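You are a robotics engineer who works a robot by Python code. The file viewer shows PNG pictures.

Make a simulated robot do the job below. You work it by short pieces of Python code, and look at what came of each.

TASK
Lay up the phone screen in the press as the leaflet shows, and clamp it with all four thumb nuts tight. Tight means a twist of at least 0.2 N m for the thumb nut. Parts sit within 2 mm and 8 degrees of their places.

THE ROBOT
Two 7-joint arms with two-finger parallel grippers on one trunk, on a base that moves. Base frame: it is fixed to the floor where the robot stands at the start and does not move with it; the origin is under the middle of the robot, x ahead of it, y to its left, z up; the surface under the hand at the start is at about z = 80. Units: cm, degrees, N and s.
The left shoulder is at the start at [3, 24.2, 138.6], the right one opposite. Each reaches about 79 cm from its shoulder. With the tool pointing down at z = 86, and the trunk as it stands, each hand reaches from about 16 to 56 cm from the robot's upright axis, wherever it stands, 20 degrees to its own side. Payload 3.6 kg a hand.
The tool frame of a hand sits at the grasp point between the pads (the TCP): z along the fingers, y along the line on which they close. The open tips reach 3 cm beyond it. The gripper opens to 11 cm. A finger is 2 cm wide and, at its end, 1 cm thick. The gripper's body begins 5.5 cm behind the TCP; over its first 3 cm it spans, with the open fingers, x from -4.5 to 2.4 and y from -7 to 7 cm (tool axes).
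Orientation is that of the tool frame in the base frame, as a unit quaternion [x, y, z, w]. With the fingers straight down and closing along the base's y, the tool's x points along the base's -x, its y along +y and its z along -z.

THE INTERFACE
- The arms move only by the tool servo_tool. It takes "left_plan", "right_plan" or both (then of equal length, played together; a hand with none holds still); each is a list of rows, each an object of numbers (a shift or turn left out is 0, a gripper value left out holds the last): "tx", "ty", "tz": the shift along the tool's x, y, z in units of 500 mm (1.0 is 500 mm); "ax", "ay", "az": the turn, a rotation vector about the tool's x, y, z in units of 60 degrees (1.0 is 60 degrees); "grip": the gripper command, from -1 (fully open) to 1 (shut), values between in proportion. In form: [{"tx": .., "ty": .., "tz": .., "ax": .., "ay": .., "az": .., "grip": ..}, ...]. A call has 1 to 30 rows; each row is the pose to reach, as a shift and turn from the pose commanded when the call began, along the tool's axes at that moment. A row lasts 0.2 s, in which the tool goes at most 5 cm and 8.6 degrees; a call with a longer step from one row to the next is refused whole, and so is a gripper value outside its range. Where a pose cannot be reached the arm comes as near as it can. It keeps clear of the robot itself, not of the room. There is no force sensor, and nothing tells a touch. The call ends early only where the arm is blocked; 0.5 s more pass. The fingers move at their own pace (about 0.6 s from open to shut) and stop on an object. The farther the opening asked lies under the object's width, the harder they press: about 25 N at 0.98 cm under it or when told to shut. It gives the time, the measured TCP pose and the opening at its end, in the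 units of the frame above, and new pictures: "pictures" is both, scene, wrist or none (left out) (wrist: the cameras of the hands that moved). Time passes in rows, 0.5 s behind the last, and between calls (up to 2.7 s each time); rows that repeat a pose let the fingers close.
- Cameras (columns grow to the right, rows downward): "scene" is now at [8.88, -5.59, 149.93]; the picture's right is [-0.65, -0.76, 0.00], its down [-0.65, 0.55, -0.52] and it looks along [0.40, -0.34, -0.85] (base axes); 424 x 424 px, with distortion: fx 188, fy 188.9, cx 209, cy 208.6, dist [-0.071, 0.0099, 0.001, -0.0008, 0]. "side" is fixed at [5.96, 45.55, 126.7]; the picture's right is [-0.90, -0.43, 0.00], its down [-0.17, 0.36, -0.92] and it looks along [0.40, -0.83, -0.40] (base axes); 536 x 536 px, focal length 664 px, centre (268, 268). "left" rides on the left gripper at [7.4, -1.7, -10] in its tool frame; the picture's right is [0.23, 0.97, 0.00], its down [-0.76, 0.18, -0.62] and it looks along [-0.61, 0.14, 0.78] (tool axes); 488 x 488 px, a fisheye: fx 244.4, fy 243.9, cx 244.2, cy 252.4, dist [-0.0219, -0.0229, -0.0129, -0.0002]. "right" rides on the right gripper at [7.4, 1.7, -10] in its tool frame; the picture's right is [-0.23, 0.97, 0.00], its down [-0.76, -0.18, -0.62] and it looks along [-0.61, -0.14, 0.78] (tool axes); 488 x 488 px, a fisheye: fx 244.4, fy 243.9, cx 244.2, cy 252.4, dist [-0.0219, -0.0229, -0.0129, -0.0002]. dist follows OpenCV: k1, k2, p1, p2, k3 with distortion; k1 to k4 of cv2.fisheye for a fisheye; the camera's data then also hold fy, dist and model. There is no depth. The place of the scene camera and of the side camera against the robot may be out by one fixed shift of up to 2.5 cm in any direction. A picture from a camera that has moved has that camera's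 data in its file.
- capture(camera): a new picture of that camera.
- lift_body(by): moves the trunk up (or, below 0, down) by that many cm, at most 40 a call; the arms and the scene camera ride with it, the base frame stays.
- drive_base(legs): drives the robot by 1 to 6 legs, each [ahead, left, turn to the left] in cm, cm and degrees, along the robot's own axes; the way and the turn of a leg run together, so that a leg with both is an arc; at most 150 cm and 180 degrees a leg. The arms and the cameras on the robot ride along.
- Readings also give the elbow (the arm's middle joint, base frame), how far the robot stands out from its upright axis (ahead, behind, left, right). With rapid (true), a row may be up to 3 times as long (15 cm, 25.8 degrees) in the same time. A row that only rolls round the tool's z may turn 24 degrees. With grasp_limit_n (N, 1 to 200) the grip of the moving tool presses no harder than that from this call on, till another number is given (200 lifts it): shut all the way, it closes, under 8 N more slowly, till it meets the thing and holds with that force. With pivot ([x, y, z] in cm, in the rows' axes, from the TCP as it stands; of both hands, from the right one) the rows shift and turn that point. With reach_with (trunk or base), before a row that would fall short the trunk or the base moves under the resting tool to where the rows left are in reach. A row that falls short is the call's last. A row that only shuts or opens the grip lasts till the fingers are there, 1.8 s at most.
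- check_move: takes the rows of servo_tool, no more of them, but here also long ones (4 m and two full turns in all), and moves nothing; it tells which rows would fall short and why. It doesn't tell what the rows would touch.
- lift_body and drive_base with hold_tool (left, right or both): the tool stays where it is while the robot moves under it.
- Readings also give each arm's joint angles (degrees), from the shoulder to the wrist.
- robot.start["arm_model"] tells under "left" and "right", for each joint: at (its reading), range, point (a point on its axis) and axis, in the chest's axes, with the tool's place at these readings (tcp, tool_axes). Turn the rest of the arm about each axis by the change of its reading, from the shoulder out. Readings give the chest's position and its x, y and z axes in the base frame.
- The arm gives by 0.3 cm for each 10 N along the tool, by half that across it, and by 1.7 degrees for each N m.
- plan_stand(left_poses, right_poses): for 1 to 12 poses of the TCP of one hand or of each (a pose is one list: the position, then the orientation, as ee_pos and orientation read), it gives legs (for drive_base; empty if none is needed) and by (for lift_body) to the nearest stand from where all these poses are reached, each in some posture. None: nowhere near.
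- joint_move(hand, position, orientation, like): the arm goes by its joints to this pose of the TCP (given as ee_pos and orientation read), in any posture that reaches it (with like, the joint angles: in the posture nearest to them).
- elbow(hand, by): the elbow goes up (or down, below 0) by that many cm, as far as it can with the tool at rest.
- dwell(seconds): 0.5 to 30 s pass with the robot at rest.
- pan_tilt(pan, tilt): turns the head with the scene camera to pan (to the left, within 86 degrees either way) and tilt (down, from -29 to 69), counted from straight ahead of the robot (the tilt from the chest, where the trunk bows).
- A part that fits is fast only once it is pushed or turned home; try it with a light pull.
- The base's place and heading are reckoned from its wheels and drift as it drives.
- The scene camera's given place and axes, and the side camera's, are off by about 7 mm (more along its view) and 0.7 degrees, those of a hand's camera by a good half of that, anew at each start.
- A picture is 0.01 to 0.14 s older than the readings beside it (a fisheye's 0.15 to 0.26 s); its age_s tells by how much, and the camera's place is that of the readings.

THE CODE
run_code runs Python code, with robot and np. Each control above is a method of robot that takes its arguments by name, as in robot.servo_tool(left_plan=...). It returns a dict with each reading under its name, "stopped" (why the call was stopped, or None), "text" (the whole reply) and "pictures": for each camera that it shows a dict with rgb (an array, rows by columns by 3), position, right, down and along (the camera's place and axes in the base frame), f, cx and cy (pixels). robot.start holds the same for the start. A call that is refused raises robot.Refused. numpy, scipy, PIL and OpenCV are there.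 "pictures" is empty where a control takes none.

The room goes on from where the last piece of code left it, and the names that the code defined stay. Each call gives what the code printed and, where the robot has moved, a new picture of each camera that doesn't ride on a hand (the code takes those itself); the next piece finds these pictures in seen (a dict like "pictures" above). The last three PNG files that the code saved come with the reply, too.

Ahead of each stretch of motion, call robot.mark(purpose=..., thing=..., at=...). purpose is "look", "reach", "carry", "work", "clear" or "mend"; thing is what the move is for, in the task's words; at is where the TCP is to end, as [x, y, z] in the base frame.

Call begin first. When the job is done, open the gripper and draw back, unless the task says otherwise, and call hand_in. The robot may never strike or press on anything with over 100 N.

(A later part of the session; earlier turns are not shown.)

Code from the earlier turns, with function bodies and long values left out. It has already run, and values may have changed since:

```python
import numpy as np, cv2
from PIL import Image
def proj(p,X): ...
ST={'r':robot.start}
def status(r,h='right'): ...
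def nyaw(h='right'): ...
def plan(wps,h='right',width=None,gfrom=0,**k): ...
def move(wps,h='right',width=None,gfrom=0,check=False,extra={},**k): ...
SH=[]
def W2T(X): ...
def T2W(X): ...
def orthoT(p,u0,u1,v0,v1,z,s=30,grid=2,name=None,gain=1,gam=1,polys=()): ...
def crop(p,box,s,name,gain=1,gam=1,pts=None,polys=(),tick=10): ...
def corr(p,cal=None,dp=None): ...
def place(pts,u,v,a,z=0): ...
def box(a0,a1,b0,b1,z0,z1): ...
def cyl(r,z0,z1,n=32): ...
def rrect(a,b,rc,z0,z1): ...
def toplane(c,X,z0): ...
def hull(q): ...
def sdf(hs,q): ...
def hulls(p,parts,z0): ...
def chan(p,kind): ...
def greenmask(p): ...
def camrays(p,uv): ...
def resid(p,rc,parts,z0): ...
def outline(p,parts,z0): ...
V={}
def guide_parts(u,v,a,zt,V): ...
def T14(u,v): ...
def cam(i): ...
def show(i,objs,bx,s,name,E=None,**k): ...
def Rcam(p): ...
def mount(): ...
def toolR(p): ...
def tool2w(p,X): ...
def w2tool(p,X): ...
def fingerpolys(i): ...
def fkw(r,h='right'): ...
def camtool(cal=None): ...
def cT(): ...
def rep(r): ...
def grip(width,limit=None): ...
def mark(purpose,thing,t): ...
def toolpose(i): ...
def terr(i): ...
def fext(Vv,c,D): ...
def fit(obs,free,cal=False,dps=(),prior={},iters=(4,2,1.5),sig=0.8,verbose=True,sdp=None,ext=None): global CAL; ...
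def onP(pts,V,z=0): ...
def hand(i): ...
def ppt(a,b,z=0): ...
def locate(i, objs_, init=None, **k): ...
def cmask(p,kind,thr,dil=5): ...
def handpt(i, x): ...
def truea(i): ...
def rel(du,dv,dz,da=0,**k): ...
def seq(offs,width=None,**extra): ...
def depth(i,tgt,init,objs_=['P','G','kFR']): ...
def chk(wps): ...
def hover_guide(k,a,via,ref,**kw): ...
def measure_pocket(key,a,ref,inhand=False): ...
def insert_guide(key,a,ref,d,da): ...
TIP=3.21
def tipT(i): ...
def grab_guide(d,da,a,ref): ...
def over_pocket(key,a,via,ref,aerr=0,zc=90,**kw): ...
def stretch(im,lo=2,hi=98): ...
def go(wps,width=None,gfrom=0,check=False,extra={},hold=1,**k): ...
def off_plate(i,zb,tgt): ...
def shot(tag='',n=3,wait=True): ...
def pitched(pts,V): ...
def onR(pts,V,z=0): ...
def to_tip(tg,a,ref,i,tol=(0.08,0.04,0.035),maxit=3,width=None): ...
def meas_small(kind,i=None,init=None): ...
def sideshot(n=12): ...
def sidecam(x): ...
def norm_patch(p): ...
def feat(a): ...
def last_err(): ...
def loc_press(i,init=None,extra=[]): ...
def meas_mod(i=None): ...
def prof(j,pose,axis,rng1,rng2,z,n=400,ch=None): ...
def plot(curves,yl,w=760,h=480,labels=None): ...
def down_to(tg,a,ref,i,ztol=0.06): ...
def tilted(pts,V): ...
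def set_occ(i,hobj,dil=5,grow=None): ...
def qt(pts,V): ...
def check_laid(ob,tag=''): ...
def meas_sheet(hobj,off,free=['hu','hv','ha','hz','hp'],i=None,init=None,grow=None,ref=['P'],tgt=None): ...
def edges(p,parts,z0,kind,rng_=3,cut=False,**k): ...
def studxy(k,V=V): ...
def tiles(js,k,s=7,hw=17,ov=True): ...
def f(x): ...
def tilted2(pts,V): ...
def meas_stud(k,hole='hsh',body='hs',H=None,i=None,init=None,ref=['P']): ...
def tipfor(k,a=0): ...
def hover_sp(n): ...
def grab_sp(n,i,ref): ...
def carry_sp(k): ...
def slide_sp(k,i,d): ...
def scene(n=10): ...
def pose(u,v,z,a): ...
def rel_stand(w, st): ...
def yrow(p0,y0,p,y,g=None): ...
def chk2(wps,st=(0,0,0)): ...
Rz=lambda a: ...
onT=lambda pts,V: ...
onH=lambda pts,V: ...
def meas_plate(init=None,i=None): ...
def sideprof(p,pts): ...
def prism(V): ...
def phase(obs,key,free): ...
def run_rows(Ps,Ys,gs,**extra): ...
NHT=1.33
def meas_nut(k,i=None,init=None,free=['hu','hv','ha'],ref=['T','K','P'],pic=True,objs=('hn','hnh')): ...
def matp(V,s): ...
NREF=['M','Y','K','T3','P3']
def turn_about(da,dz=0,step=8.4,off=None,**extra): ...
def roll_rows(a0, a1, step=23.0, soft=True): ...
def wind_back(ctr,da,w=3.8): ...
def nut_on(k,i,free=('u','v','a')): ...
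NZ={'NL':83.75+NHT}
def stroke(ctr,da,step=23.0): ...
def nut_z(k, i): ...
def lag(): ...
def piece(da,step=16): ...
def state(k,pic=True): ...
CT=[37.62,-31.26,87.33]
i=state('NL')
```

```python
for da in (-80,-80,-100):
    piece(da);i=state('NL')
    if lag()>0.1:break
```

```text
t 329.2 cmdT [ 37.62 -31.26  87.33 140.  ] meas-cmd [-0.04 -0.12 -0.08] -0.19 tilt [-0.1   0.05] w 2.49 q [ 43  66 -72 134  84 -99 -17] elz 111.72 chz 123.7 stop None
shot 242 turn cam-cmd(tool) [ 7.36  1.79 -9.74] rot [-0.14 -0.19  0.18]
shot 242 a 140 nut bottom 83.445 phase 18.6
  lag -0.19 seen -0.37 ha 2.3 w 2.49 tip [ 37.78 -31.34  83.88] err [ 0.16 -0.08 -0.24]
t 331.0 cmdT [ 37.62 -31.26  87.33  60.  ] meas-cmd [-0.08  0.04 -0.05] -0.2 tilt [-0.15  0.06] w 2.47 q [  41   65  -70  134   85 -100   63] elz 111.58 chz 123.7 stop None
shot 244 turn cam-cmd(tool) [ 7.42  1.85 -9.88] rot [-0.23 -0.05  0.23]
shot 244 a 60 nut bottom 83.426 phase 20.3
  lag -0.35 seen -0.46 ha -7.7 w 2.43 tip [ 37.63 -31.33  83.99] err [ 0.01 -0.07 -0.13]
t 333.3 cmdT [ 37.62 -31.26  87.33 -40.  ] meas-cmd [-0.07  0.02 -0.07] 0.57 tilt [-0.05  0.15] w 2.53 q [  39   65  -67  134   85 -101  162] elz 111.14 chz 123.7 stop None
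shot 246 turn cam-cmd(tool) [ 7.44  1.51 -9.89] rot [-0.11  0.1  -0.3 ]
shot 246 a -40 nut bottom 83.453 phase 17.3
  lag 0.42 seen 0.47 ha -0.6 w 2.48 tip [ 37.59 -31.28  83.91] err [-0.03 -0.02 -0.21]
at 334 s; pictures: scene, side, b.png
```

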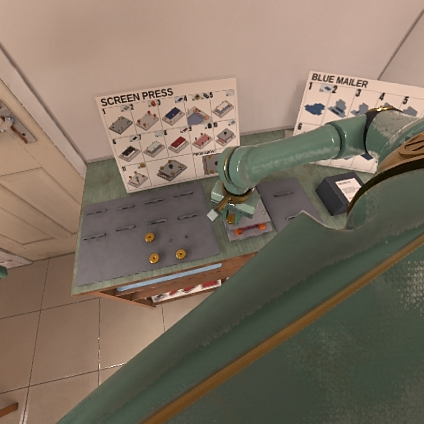

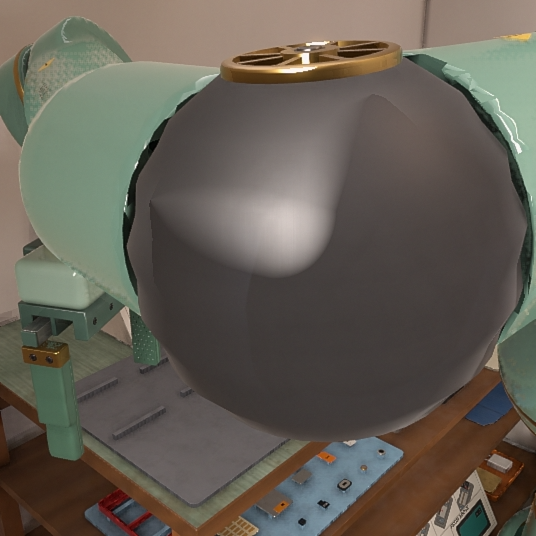

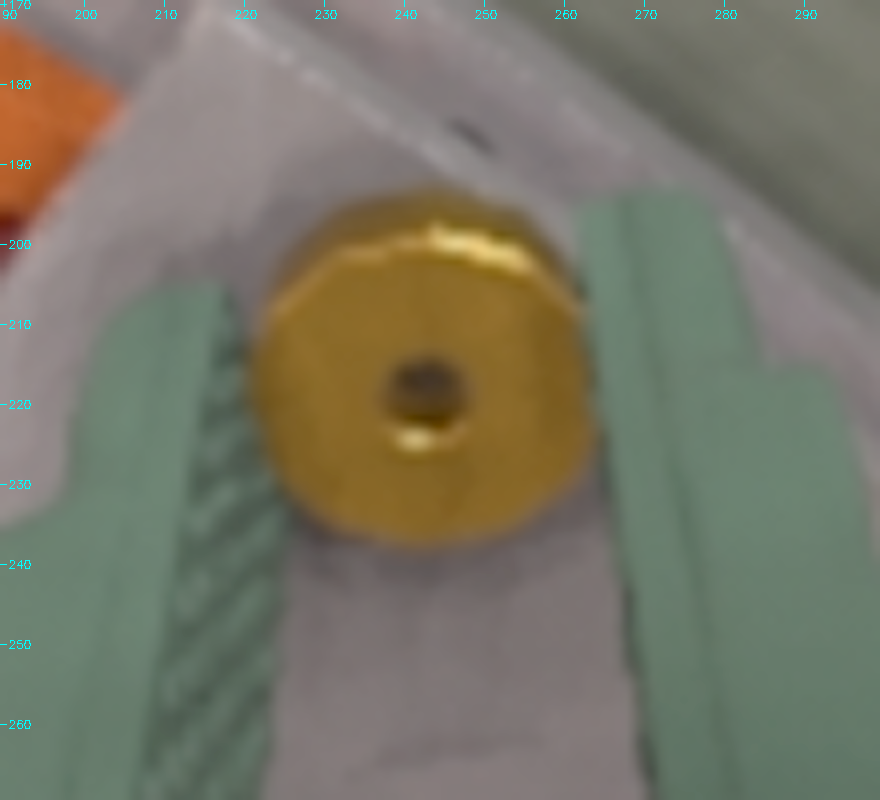

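```python
L=[]
for n in range(4):
    piece(-1.2);L.append((round(cT()[3],1),round(lag(),2),ST['r']['right_joint angles'][6],ST['r']['right_width']))
print(L);i=state('NL')
```

```text
t 334.2 cmdT [ 37.62 -31.26  87.33 -41.2 ] meas-cmd [-0.05  0.01 -0.07] 0.59 tilt [-0.1   0.05] w 2.5 q [  39   65  -67  134   85 -101  163] elz 110.98 chz 123.7 stop None
t 334.7 cmdT [ 37.62 -31.26  87.33 -42.4 ] meas-cmd [-0.12 -0.1  -0.08] 0.51 tilt [-0.16 -0.05] w 2.55 q [  39   65  -67  134   85 -101  165] elz 110.98 chz 123.7 stop None
t 335.1 cmdT [ 37.62 -31.26  87.33 -43.6 ] meas-cmd [-0.1  -0.11 -0.08] 0.63 tilt [-0.26  0.01] w 2.54 q [  40   65  -67  134   85 -101  166] elz 110.9 chz 123.7 stop None
t 335.6 cmdT [ 37.62 -31.26  87.33 -44.8 ] meas-cmd [-0.13 -0.09 -0.09] 0.5 tilt [-0.21 -0.14] w 2.55 q [  39   65  -67  134   85 -102  168] elz 110.9 chz 123.7 stop None
[(np.float64(-41.2), np.float64(0.59), 163.4, 2.5), (np.float64(-42.4), np.float64(0.51), 164.8, 2.55), (np.float64(-43.6), np.float64(0.63), 166.0, 2.54), (np.float64(-44.8), np.float64(0.5), 167.5, 2.55)]
shot 248 turn cam-cmd(tool) [ 7.43  1.58 -9.87] rot [ 0.11 -0.14 -0.32]
shot 248 a -45 nut bottom 83.442 phase 15.2
  lag 0.4 seen 0.27 ha 2.4 w 2.55 tip [ 37.62 -31.29  83.88] err [ 0.   -0.03 -0.24]
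at 336 s; pictures: scene, side, b.png
```

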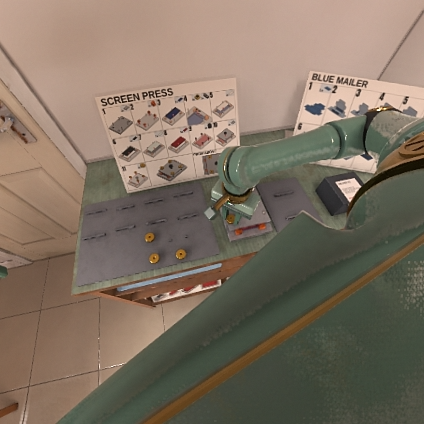

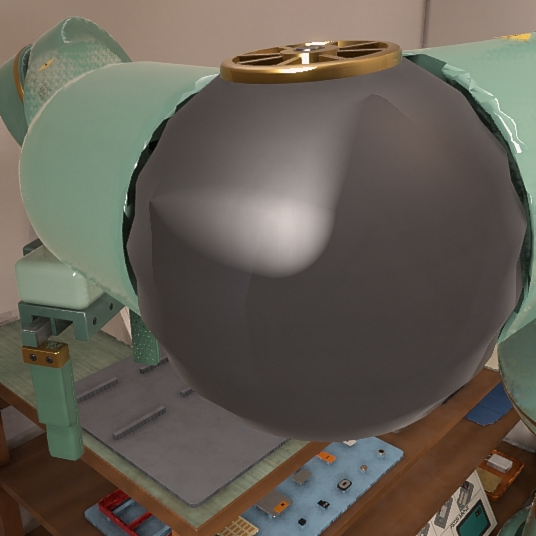

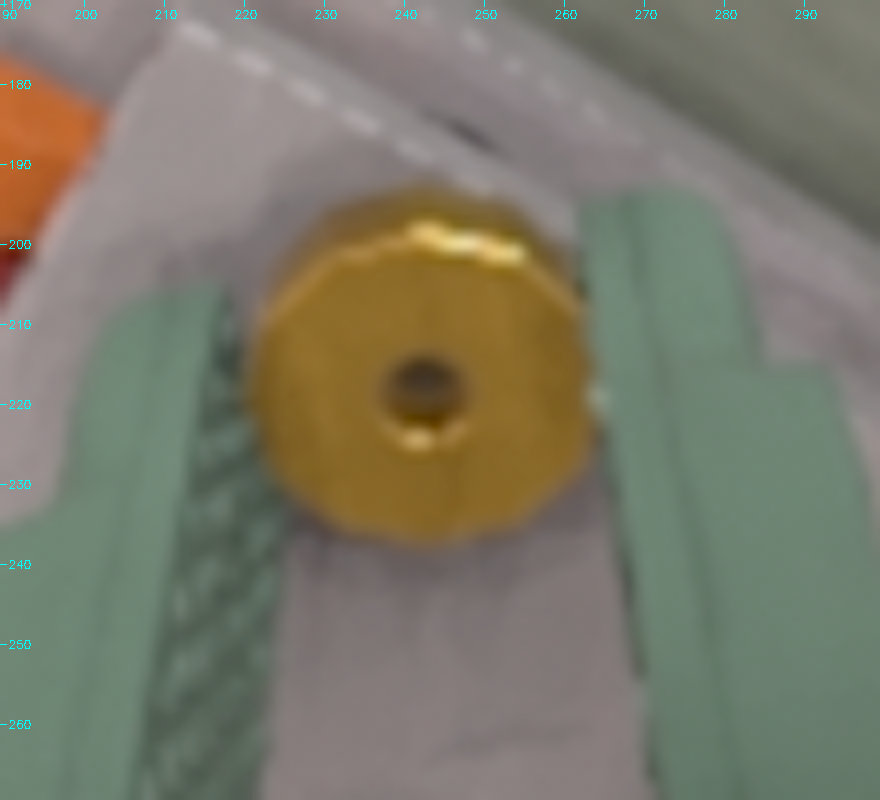

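```python
AX=np.array([0.04,0.02])
def hover_nut(n,a,ref):
    u,v=V['n%du'%n],V['n%dv'%n];c=cT()
    mark('clear','thumb nut',c+[0,0,3,0]);grip(3.9)
    mark('reach','thumb nut',[u,v,83.9])
    zt=91.3 if c[1]<-36 else 90.3
    W=[[c[0],c[1],zt,0],[u+0.5,v-1.5,zt-0.3,0],[u-0.03,v+0.02,85.7,a]]
    go(W,width=4.1,gfrom=0.3,hold=0,w=8.3,yspan=(0.03,0.94))
    i=shot('n%d hover'%n,n=6);locate(i,ref,init=[0.08,0,-0.15,0]);print(np.round(tipT(i),2),truea(i))
    show(i,ref,(20,10,470,340),2.2,'a.png',gam=0.7);return i
def grab_nut(n,i,ref):
    u,v=V['n%du'%n],V['n%dv'%n];a=cT()[3];o=place([[AX[0],AX[1],0]],0,0,a)[0]
    d=np.array([u,v,80.55])-o-tipT(i);rel(d[0],d[1],d[2],0,hold=0)
    i=shot('n%d down'%n,n=6);locate(i,ref,init=last_err(),verbose=2);t=tipT(i)
    q=place([[u-t[0],v-t[1],V['nz']-t[2]-TIP]],0,0,-truea(i))[0];print('tip',np.round(t,2),'in hand',np.round(q,2))
    assert np.abs(q[:2]).max()<0.3 and 80.35<t[2]<80.75
    r=grip(0,200);assert 2.3<r['right_width']<2.7
    V.update(hu=q[0],hv=0.02,hz=q[2],ha=0);i=shot('n%d gripped'%n,n=6);h=hand(i)
    fit([(h,'hn')],['hu','hv','ha'],iters=(2,1.5));show(h,['hn'],(190,170,300,270),7,'b.png',gam=0.7);return i
REF=['Nh2','N2','Nh1','Nh0','N0','M']
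i=hover_nut(2,135,REF)
```

```text
t 336.7 cmdT [ 37.62 -31.26  87.33 -44.8 ] meas-cmd [-0.1  -0.07 -0.13] -0.27 tilt [-0.12 -0.2 ] w 3.98 q [  39   65  -67  134   85 -101  168] elz 110.9 chz 123.7 stop None
t 341.9 cmdT [ 31.86 -14.99  85.7  135.  ] meas-cmd [-0.06  0.03 -0.2 ] -0.07 tilt [-0.16 -0.04] w 4.09 q [  45   30  -75  121   89 -124   15] elz 102.1 chz 123.64 stop None
shot 250 n2 hover cam-cmd(tool) [ 7.31  1.79 -9.87] rot [-0.16 -0.03  0.14]
dp 250 [ 0.11 -0.1   0.1   0.08 -0.09 -0.03] true-cmd [ 0.06  0.03 -0.21  0.05  0.06 -0.05]
res 250Nh2:33/0.15 250N2:74/0.27 250Nh0:26/0.36 250N0:83/0.18 250M:116/0.32
[ 31.92 -14.96  82.28] 134.9530973863428
at 342 s; pictures: scene, side, a.png
```

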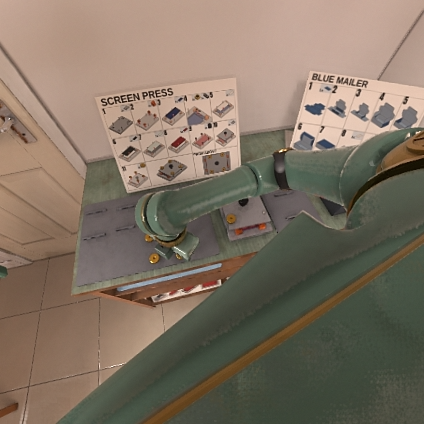

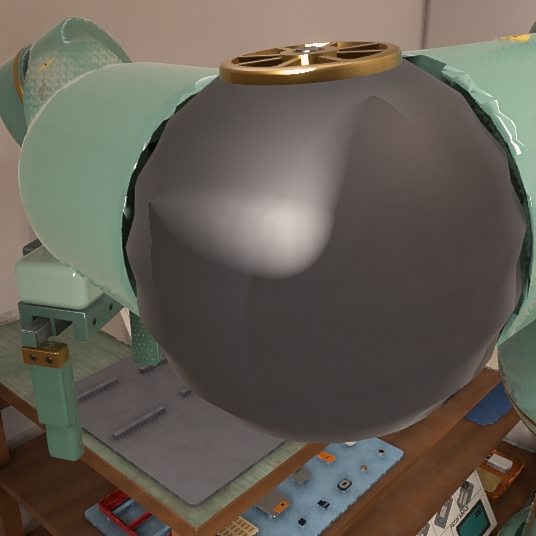

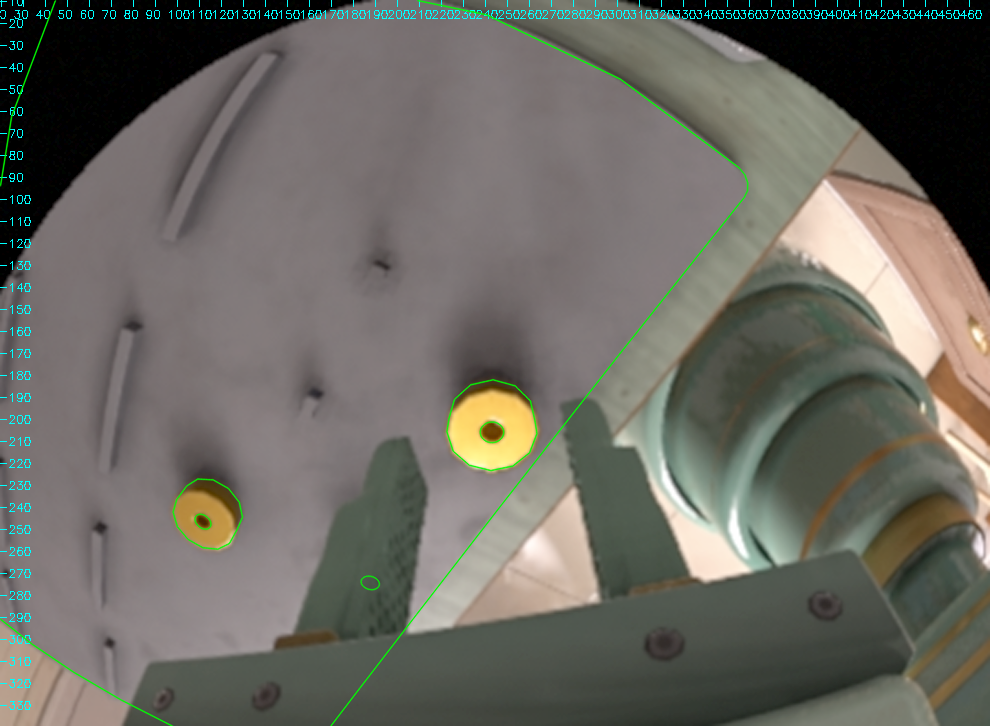

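```python
def carry_nut(k,A0,bias=(0.03,0.0)):
    t=tipfor(k,A0)+np.array(bias);c=cT();zh=V['sT']+0.28-(V['hz']-NHT)+0.17
    mark('carry','thumb nut',[t[0],t[1],87.35])
    zt=91.6 if k[1]=='R' else 90.6
    W=[[c[0],c[1],zt-0.6,0],[t[0],t[1],zt,0],[t[0],t[1],zh,A0]]
    print(chk2([[c[0],c[1],zt,c[3]+10],[t[0],t[1],zt,A0-15],[t[0],t[1],87.3,A0]]+[[t[0],t[1],87.3,A0-x] for x in (80,160,240,315)]))
    go(W,hold=0,w=8.3,yspan=(0.05,0.93),rad=2.5)
    return meas_nut(k,ref=NREF,objs=('hn',),init=[0,0.0,-0.17,0])
i=grab_nut(2,i,REF)
i,d=carry_nut('FR',243)
```

```text
t 343.1 cmdT [ 31.88 -15.06  83.97 135.  ] meas-cmd [ 0.05 -0.1   0.01] -0.07 tilt [-0.16 -0.04] w 4.09 q [  43   30  -75  119   85 -121   12] elz 100.99 chz 123.64 stop None
shot 251 n2 down cam-cmd(tool) [ 7.35  1.65 -9.86] rot [-0.2   0.03  0.06]
dp 251 [ 0.09 -0.16  0.07  0.09 -0.24 -0.02] true-cmd [ 0.22 -0.06 -0.23 -0.03 -0.01  0.  ]
tip [ 32.1  -15.12  80.54] in hand [ 0.23  0.07 -2.22]
t 344.2 cmdT [ 31.88 -15.06  83.97 135.  ] meas-cmd [ 0.04 -0.05 -0.18] -0.07 tilt [-0.16 -0.04] w 2.4 q [  43   30  -75  119   85 -121   11] elz 101.22 chz 123.64 stop None
shot 252 n2 gripped cam-cmd(tool) [ 7.33  1.77 -9.95] rot [-0.18 -0.01  0.02]
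hu=0.160(0.01) hv=0.013(0.01) ha=12.430(1.93)
res 253hn:100/0.38
every row is in reach
t 348.6 cmdT [ 46.68 -41.84  88.33 243.  ] meas-cmd [-0.03  0.02 -0.38] -0.11 tilt [-0.26  0.01] w 2.4 q [  21   80  -42  120   92  -87 -154] elz 116.78 chz 123.62 stop None
shot 254 nut FR cam-cmd(tool) [ 7.33  1.76 -9.82] rot [ 0.09 -0.32  0.13]
hu=0.153(0.01) hv=0.017(0.01) ha=7.038(2.06)
res 255hn:98/0.23
dp 254 [-0.02 -0.03 -0.03  0.25  0.05 -0.16] true-cmd [ 0.07  0.03 -0.35 -0.25  0.2  -0.16]
res 254M:38/0.35 254Y:40/0.38 254K:73/0.12 254T3:142/0.29 254P3:127/0.41
d [-0.107 -0.034] bottom z 84.44 tip [ 46.75 -41.81  84.78] a 242.84
at 349 s; pictures: scene, side, b.png, a.png
```

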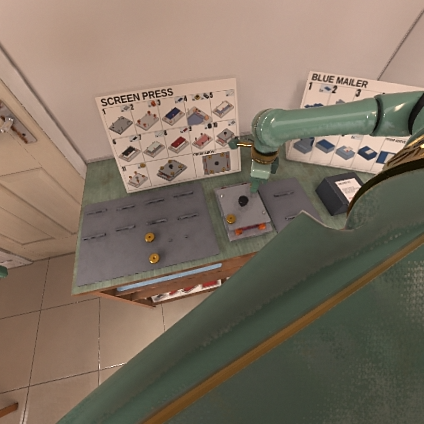

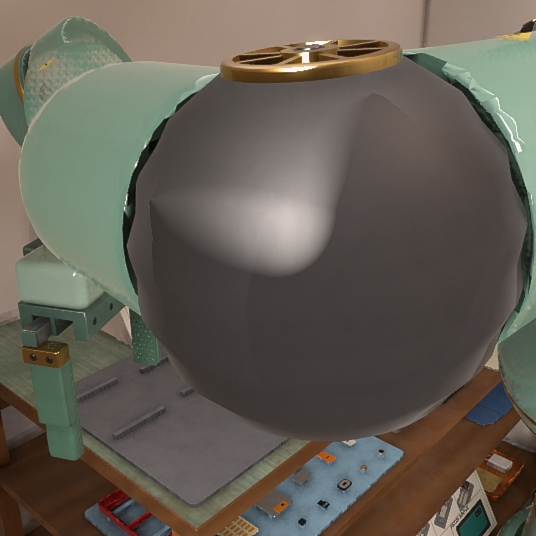

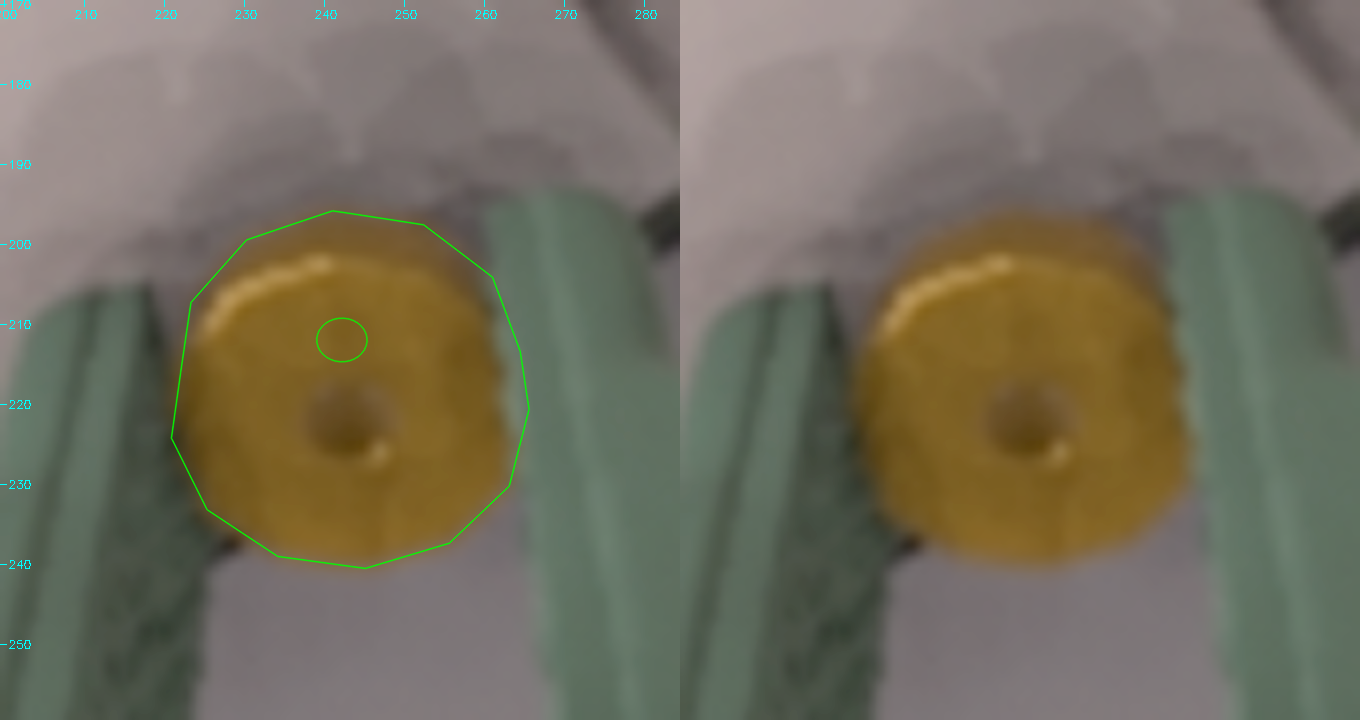

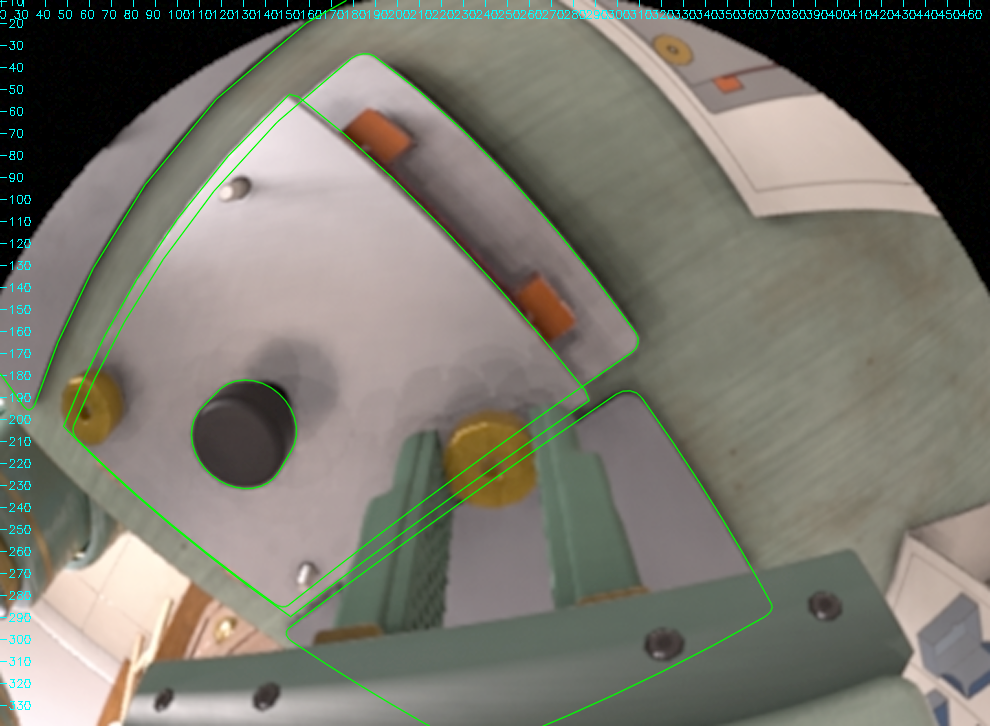

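```python
def studtiles(i,ks,name='c.png'):
    ims=[]
    for k in ks:
        c=proj(cam(i),T2W(np.r_[studxy(k),V['sT']]));x,y=np.round(c).astype(int)
        if not(14<x<470 and 14<y<470):continue
        bx=(x-14,y-14,x+14,y+14);pl=[proj(cam(i),T2W(place(cyl(0.2,V['sT'],V['sT'])[:32],*studxy(k),0)))]
        ims+=[crop(SH[i],bx,12,None,gam=0.9,tick=0),crop(SH[i],bx,12,None,gam=0.9,tick=0,polys=pl)]
    if ims:Image.fromarray(np.hstack(ims)).save(name)
rel(-0.085,-0.025,0.0,0,hold=0)
i,d=meas_nut('FR',ref=NREF,objs=('hn',),pic=False);studtiles(i,['FL','NR'])
```

```text
t 349.5 cmdT [ 46.6  -41.87  88.33 243.  ] meas-cmd [-0.04  0.05 -0.22] -0.11 tilt [-0.26  0.01] w 2.4 q [  21   80  -42  120   92  -87 -153] elz 116.78 chz 123.62 stop None
shot 256 nut FR cam-cmd(tool) [ 7.4   1.76 -9.87] rot [ 0.09 -0.31  0.14]
hu=0.156(0.01) hv=0.015(0.01) ha=6.321(2.10)
res 257hn:94/0.22
dp 256 [-0.04 -0.02 -0.03  0.26  0.05 -0.14] true-cmd [ 0.1   0.09 -0.28 -0.27  0.19 -0.17]
res 256M:40/0.43 256Y:41/0.28 256K:73/0.08 256T3:146/0.29 256P3:124/0.39
d [-0.048 -0.067] bottom z 84.5 tip [ 46.7  -41.78  84.84] a 242.83
at 350 s; pictures: scene, side, c.png
```

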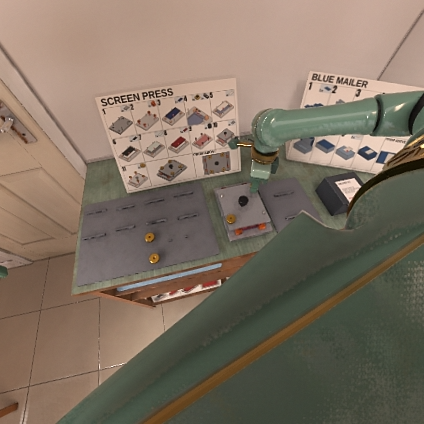

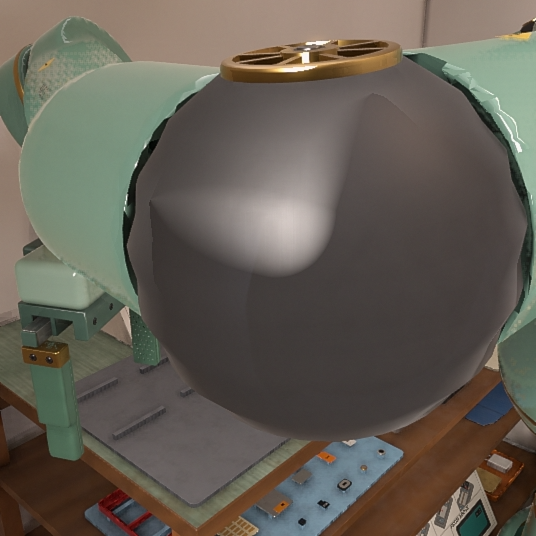

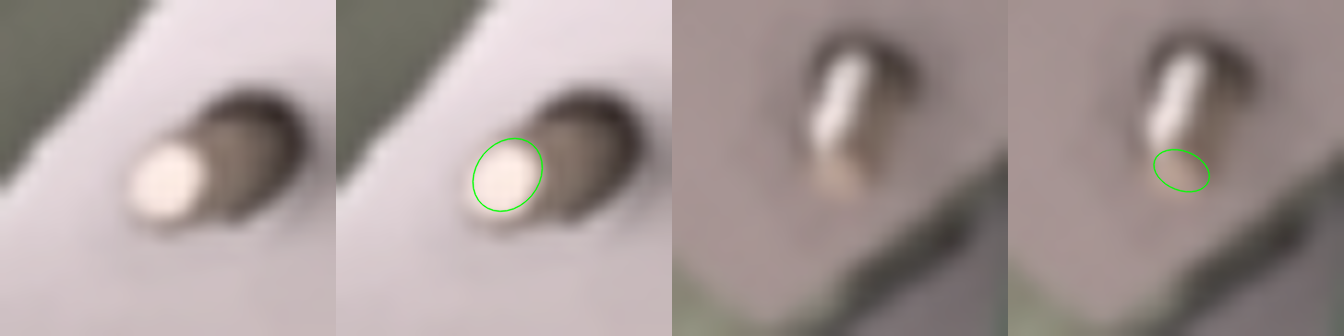

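```python
print(cT())
```

```text
[ 46.59534657 -41.86758232  88.33457285 243.        ]
at 350 s; pictures: none, as the robot has not moved
```

```python
mark('carry','thumb nut',[46.555,-41.93,87.45])
seq([[-0.04,-0.06,-0.05],[-0.04,-0.06,-0.25],[-0.04,-0.06,-0.5]])
i,d=meas_nut('FR',ref=NREF,objs=('hn',))
print(cT(),terr(i),ST['r']['right_width'])
```

```text
t 350.9 cmdT [ 46.56 -41.93  87.83 243.  ] meas-cmd [ 0.1   0.06 -0.24] -0.11 tilt [-0.41  0.07] w 2.4 q [  21   80  -43  120   92  -86 -154] elz 116.91 chz 123.62 stop None
shot 258 nut FR cam-cmd(tool) [ 7.41  1.79 -9.74] rot [ 0.12 -0.35  0.19]
hu=0.157(0.01) hv=0.017(0.01) ha=6.299(2.01)
res 259hn:100/0.19
dp 258 [ 0.01 -0.05 -0.03  0.23 -0.    0.04] true-cmd [ 0.11  0.04 -0.23 -0.23  0.22 -0.22]
res 258M:35/0.40 258Y:38/0.47 258K:76/0.08 258T3:155/0.27 258P3:127/0.52
d [-0.021  0.046] bottom z 84.06 tip [ 46.67 -41.89  84.4 ] a 242.78
[ 46.55534657 -41.92758232  87.83457285 243.        ] [ 0.11385392  0.04036216 -0.2254052  -0.23408635  0.22175647 -0.2222731 ] 2.4
at 351 s; pictures: scene, side, b.png, a.png
```

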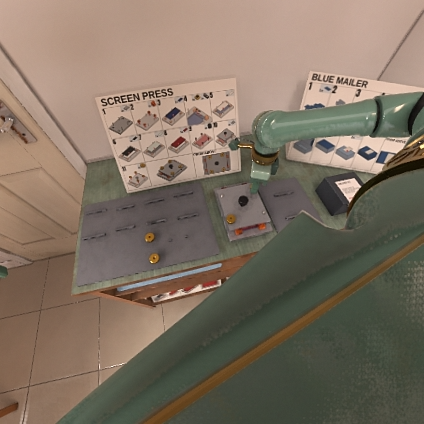

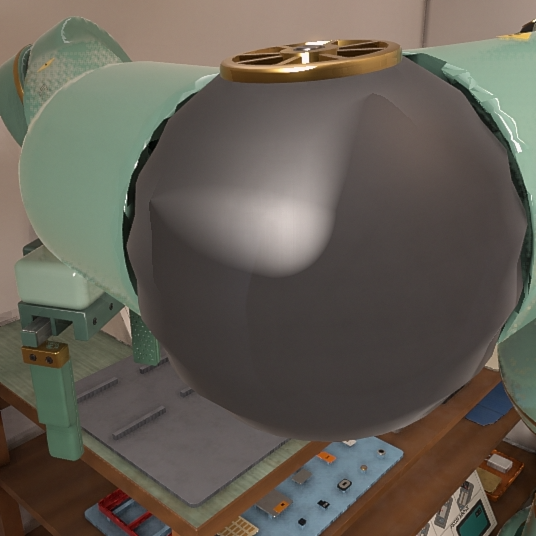

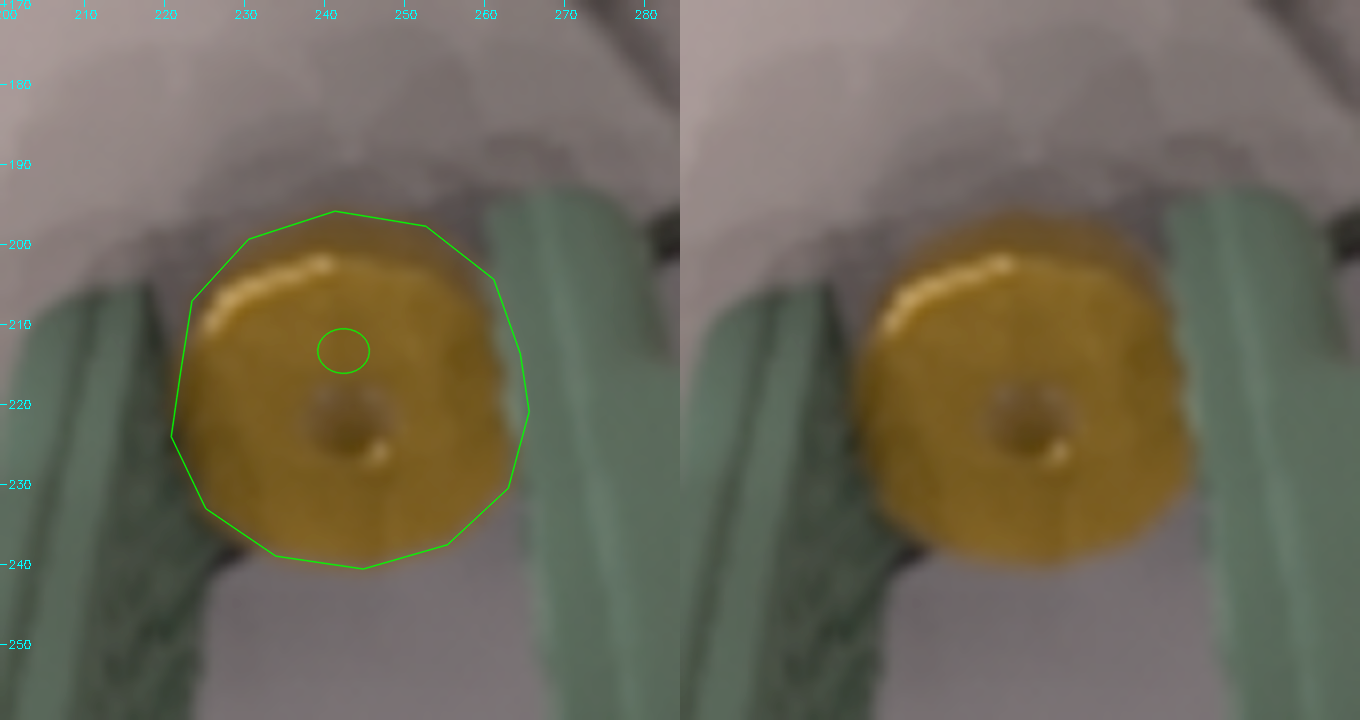

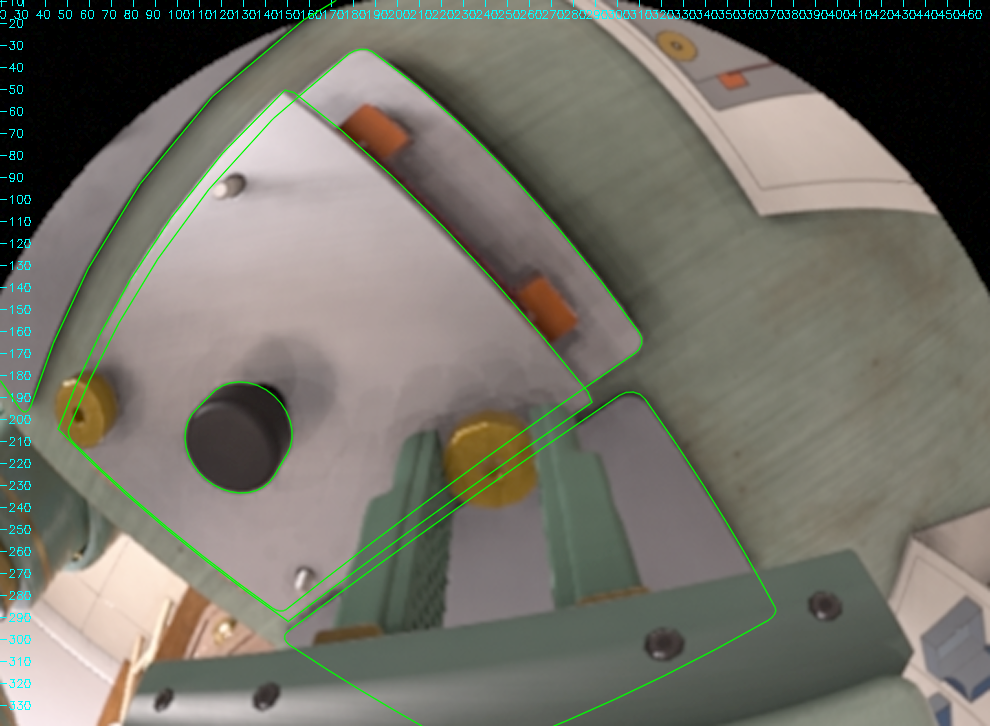

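```python
seq([[-0.01,0.02,-0.2],[-0.01,0.02,-0.38]])
i,d=meas_nut('FR',ref=NREF,objs=('hn',),pic=False)
print(cT(),terr(i),ST['r']['right_width'])
```

```text
t 352.1 cmdT [ 46.55 -41.91  87.45 243.  ] meas-cmd [-0.01 -0.12 -0.09] -0.11 tilt [-0.26  0.01] w 2.4 q [  21   79  -43  120   91  -86 -154] elz 116.31 chz 123.68 stop None
shot 260 nut FR cam-cmd(tool) [ 7.37  1.67 -9.97] rot [ 0.11 -0.25  0.12]
hu=0.149(0.01) hv=0.019(0.01) ha=4.743(2.16)
res 261hn:99/0.30
dp 260 [-0.02 -0.05 -0.09  0.31 -0.01 -0.02] true-cmd [ 0.09  0.08 -0.06 -0.18  0.15 -0.21]
res 260M:36/0.32 260Y:37/0.45 260K:76/0.11 260T3:151/0.27 260P3:126/0.56
d [ 0.009 -0.017] bottom z 83.84 tip [ 46.63 -41.83  84.18] a 242.79
[ 46.54534657 -41.90758232  87.45457285 243.        ] [ 0.08748153  0.07711468 -0.06492165 -0.18089008  0.1517214  -0.21099927] 2.4
at 353 s; pictures: scene, side
```

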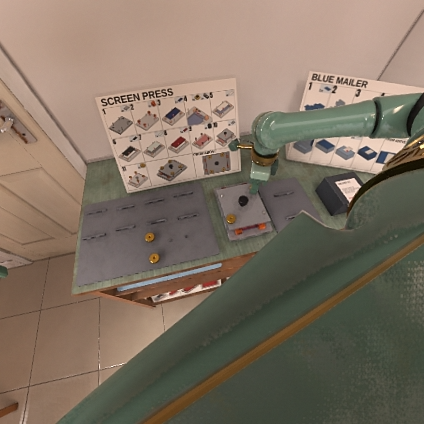

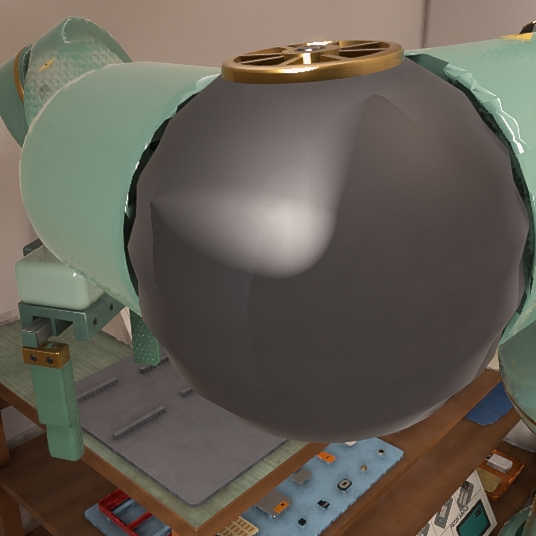

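```python
mark('work','thumb nut',cT())
turn_about(-160,-0.035)
i=state('FR',pic=False)
assert abs(lag())<1.0
turn_about(-157,-0.045)
i=state('FR')
show(i,NREF,(20,10,470,340),2.2,'a.png',gam=0.7)
```

```text
t 356.9 cmdT [ 46.48 -42.11  87.42  83.  ] meas-cmd [-0.08  0.04  0.02] -0.15 tilt [0.1  0.06] w 2.4 q [ 21  80 -43 120  90 -84   6] elz 116.67 chz 123.64 stop None
shot 262 turn cam-cmd(tool) [  7.23   1.81 -10.02] rot [-0.04 -0.1   0.17]
shot 262 a 83 nut bottom 83.802 phase 1.0
  lag -0.15 seen -0.19 ha 5.6 w 2.4 tip [ 46.6  -42.13  84.12] err [ 0.12 -0.01 -0.09]
t 361.6 cmdT [ 46.43 -41.9   87.37 -74.  ] meas-cmd [ 0.05  0.03 -0.09] -0.4 tilt [0.08 0.08] w 2.4 q [ 21  80 -44 120  90 -84 163] elz 116.53 chz 123.64 stop None
shot 264 turn cam-cmd(tool) [ 7.35  1.66 -9.97] rot [-0.28 -0.02  0.37]
shot 264 a -74 nut bottom 83.741 phase 21.5
  lag -0.4 seen -0.49 ha 7.4 w 2.4 tip [ 46.53 -41.84  84.08] err [ 0.1   0.06 -0.08]
at 362 s; pictures: scene, side, b.png, a.png
```

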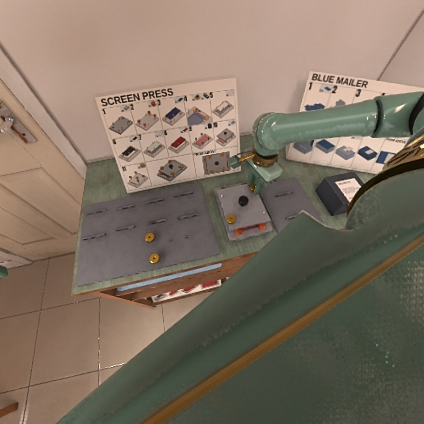

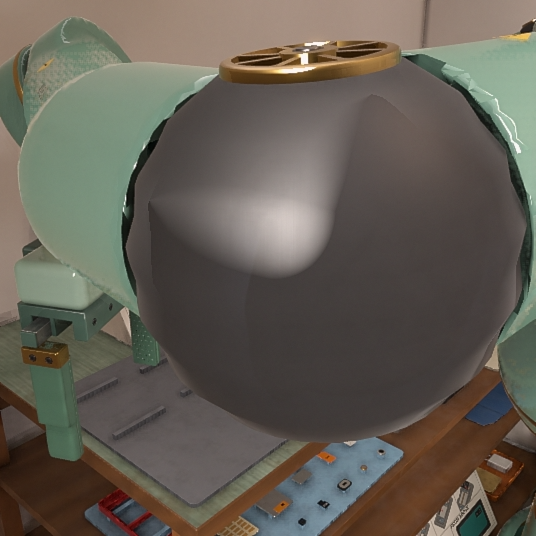

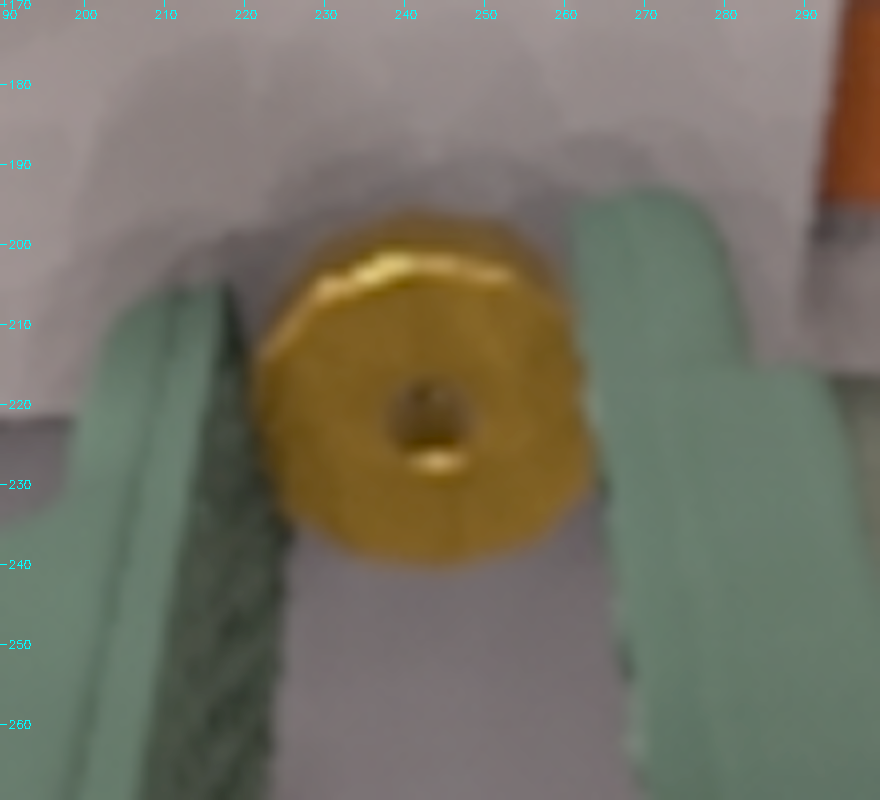

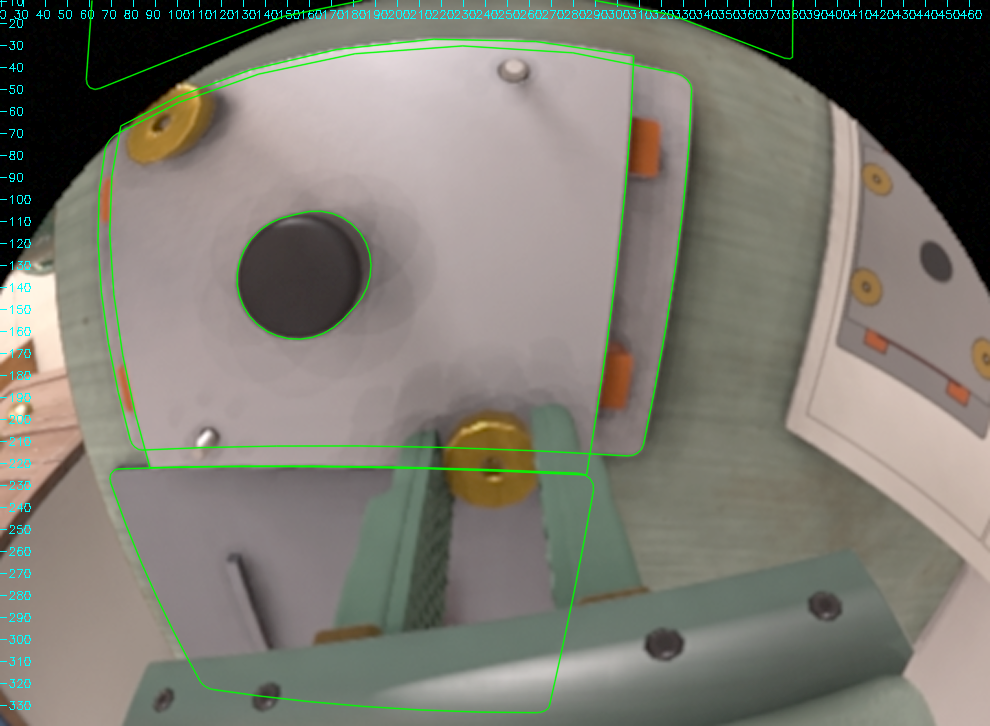

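```python
CT=[46.49,-42.02,87.33]
NZ['FR']=83.745+NHT
mark('work','thumb nut',CT)
wind_back(CT,330)
i=shot('open',n=6);locate(i,NREF,init=[0.1,0.04,-0.2,0]);nut_on('FR',i);print(V['hu'],V['hv'],V['ha'],terr(i))
```

```text
t 366.5 cmdT [ 46.49 -42.02  87.33 256.  ] meas-cmd [-0.06 -0.06 -0.04] 0.11 tilt [-0.16  0.04] w 3.83 q [  21   80  -44  120   91  -84 -167] elz 116.53 chz 123.64 stop None
shot 266 open cam-cmd(tool) [ 7.47  1.68 -9.98] rot [ 0.01 -0.15 -0.02]
dp 266 [ 0.03 -0.1  -0.12  0.2  -0.13 -0.1 ] true-cmd [ 0.1  -0.01 -0.15 -0.09 -0.04 -0.1 ]
res 266M:10/0.38 266Y:40/0.49 266K:86/0.12 266T3:200/0.26 266P3:145/0.39
hu=-0.038(0.01) hv=-0.033(0.01) ha=4.781(1.87)
res 267hn:119/0.34
tip [ 46.59 -42.03  83.97] nut - stud [-0.03  0.01]
-0.037820642548309975 -0.03295690939678928 4.780850528953073 [ 0.09625858 -0.00798096 -0.14732108 -0.08736056 -0.04184    -0.09917745]
at 367 s; pictures: scene, side, b.png
```

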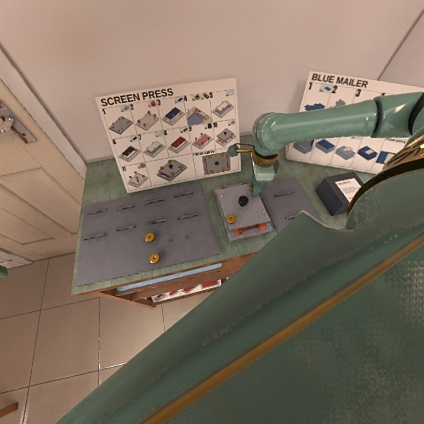

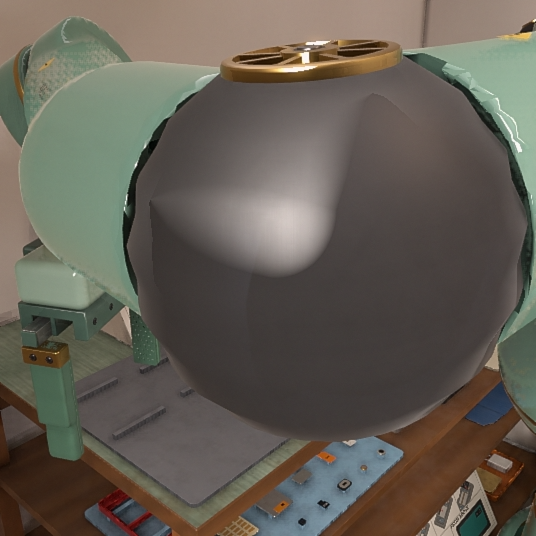

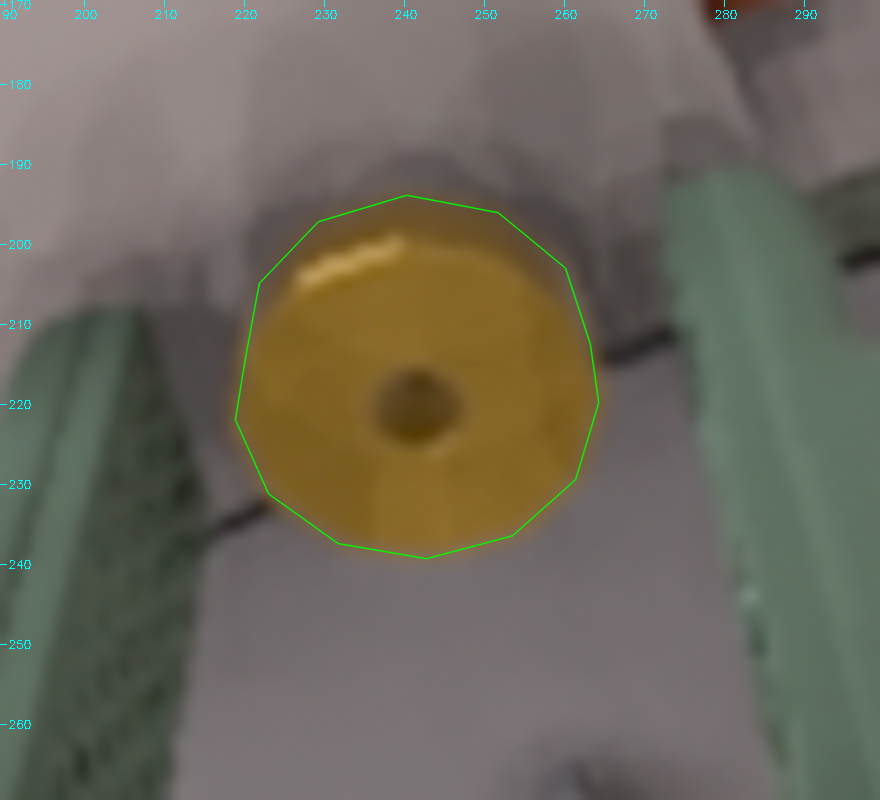

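```python
CT=[46.48,-41.99,87.33]
stroke(CT,-330)
V.update(hu=0.04,hv=0.02);i=state('FR',pic=False)
assert lag()<0.2
wind_back(CT,330)
stroke(CT,-330)
V['hz']-=0.05;i=state('FR')
```

```text
t 371.1 cmdT [ 46.48 -41.99  87.33 -74.  ] meas-cmd [-0.06 -0.14 -0.14] -0.08 tilt [0.08 0.08] w 2.57 q [ 22  80 -45 120  90 -84 163] elz 116.65 chz 123.69 stop None
shot 268 turn cam-cmd(tool) [ 7.2   1.73 -9.85] rot [-0.07  0.13  0.3 ]
shot 268 a -74 nut bottom 83.662 phase 21.7
  lag -0.08 seen -0.28 ha 4.5 w 2.57 tip [ 46.57 -42.    83.84] err [ 0.09 -0.01 -0.28]
t 375.9 cmdT [ 46.48 -41.99  87.33 256.  ] meas-cmd [-0.13  0.09 -0.14] -0.14 tilt [-0.12  0.2 ] w 3.76 q [  22   80  -44  120   91  -84 -168] elz 116.65 chz 123.7 stop None
t 380.1 cmdT [ 46.48 -41.99  87.33 -74.  ] meas-cmd [-0.08  0.08 -0.17] -0.4 tilt [0.   0.16] w 2.56 q [ 22  80 -45 120  90 -83 163] elz 116.76 chz 123.7 stop None
shot 270 turn cam-cmd(tool) [ 7.34  1.64 -9.89] rot [-0.08  0.12  0.35]
shot 270 a -74 nut bottom 83.571 phase 18.4
  lag -0.24 seen -0.45 ha 4.3 w 2.56 tip [ 46.56 -41.96  83.88] err [ 0.08  0.03 -0.24]
at 381 s; pictures: scene, side, b.png
```

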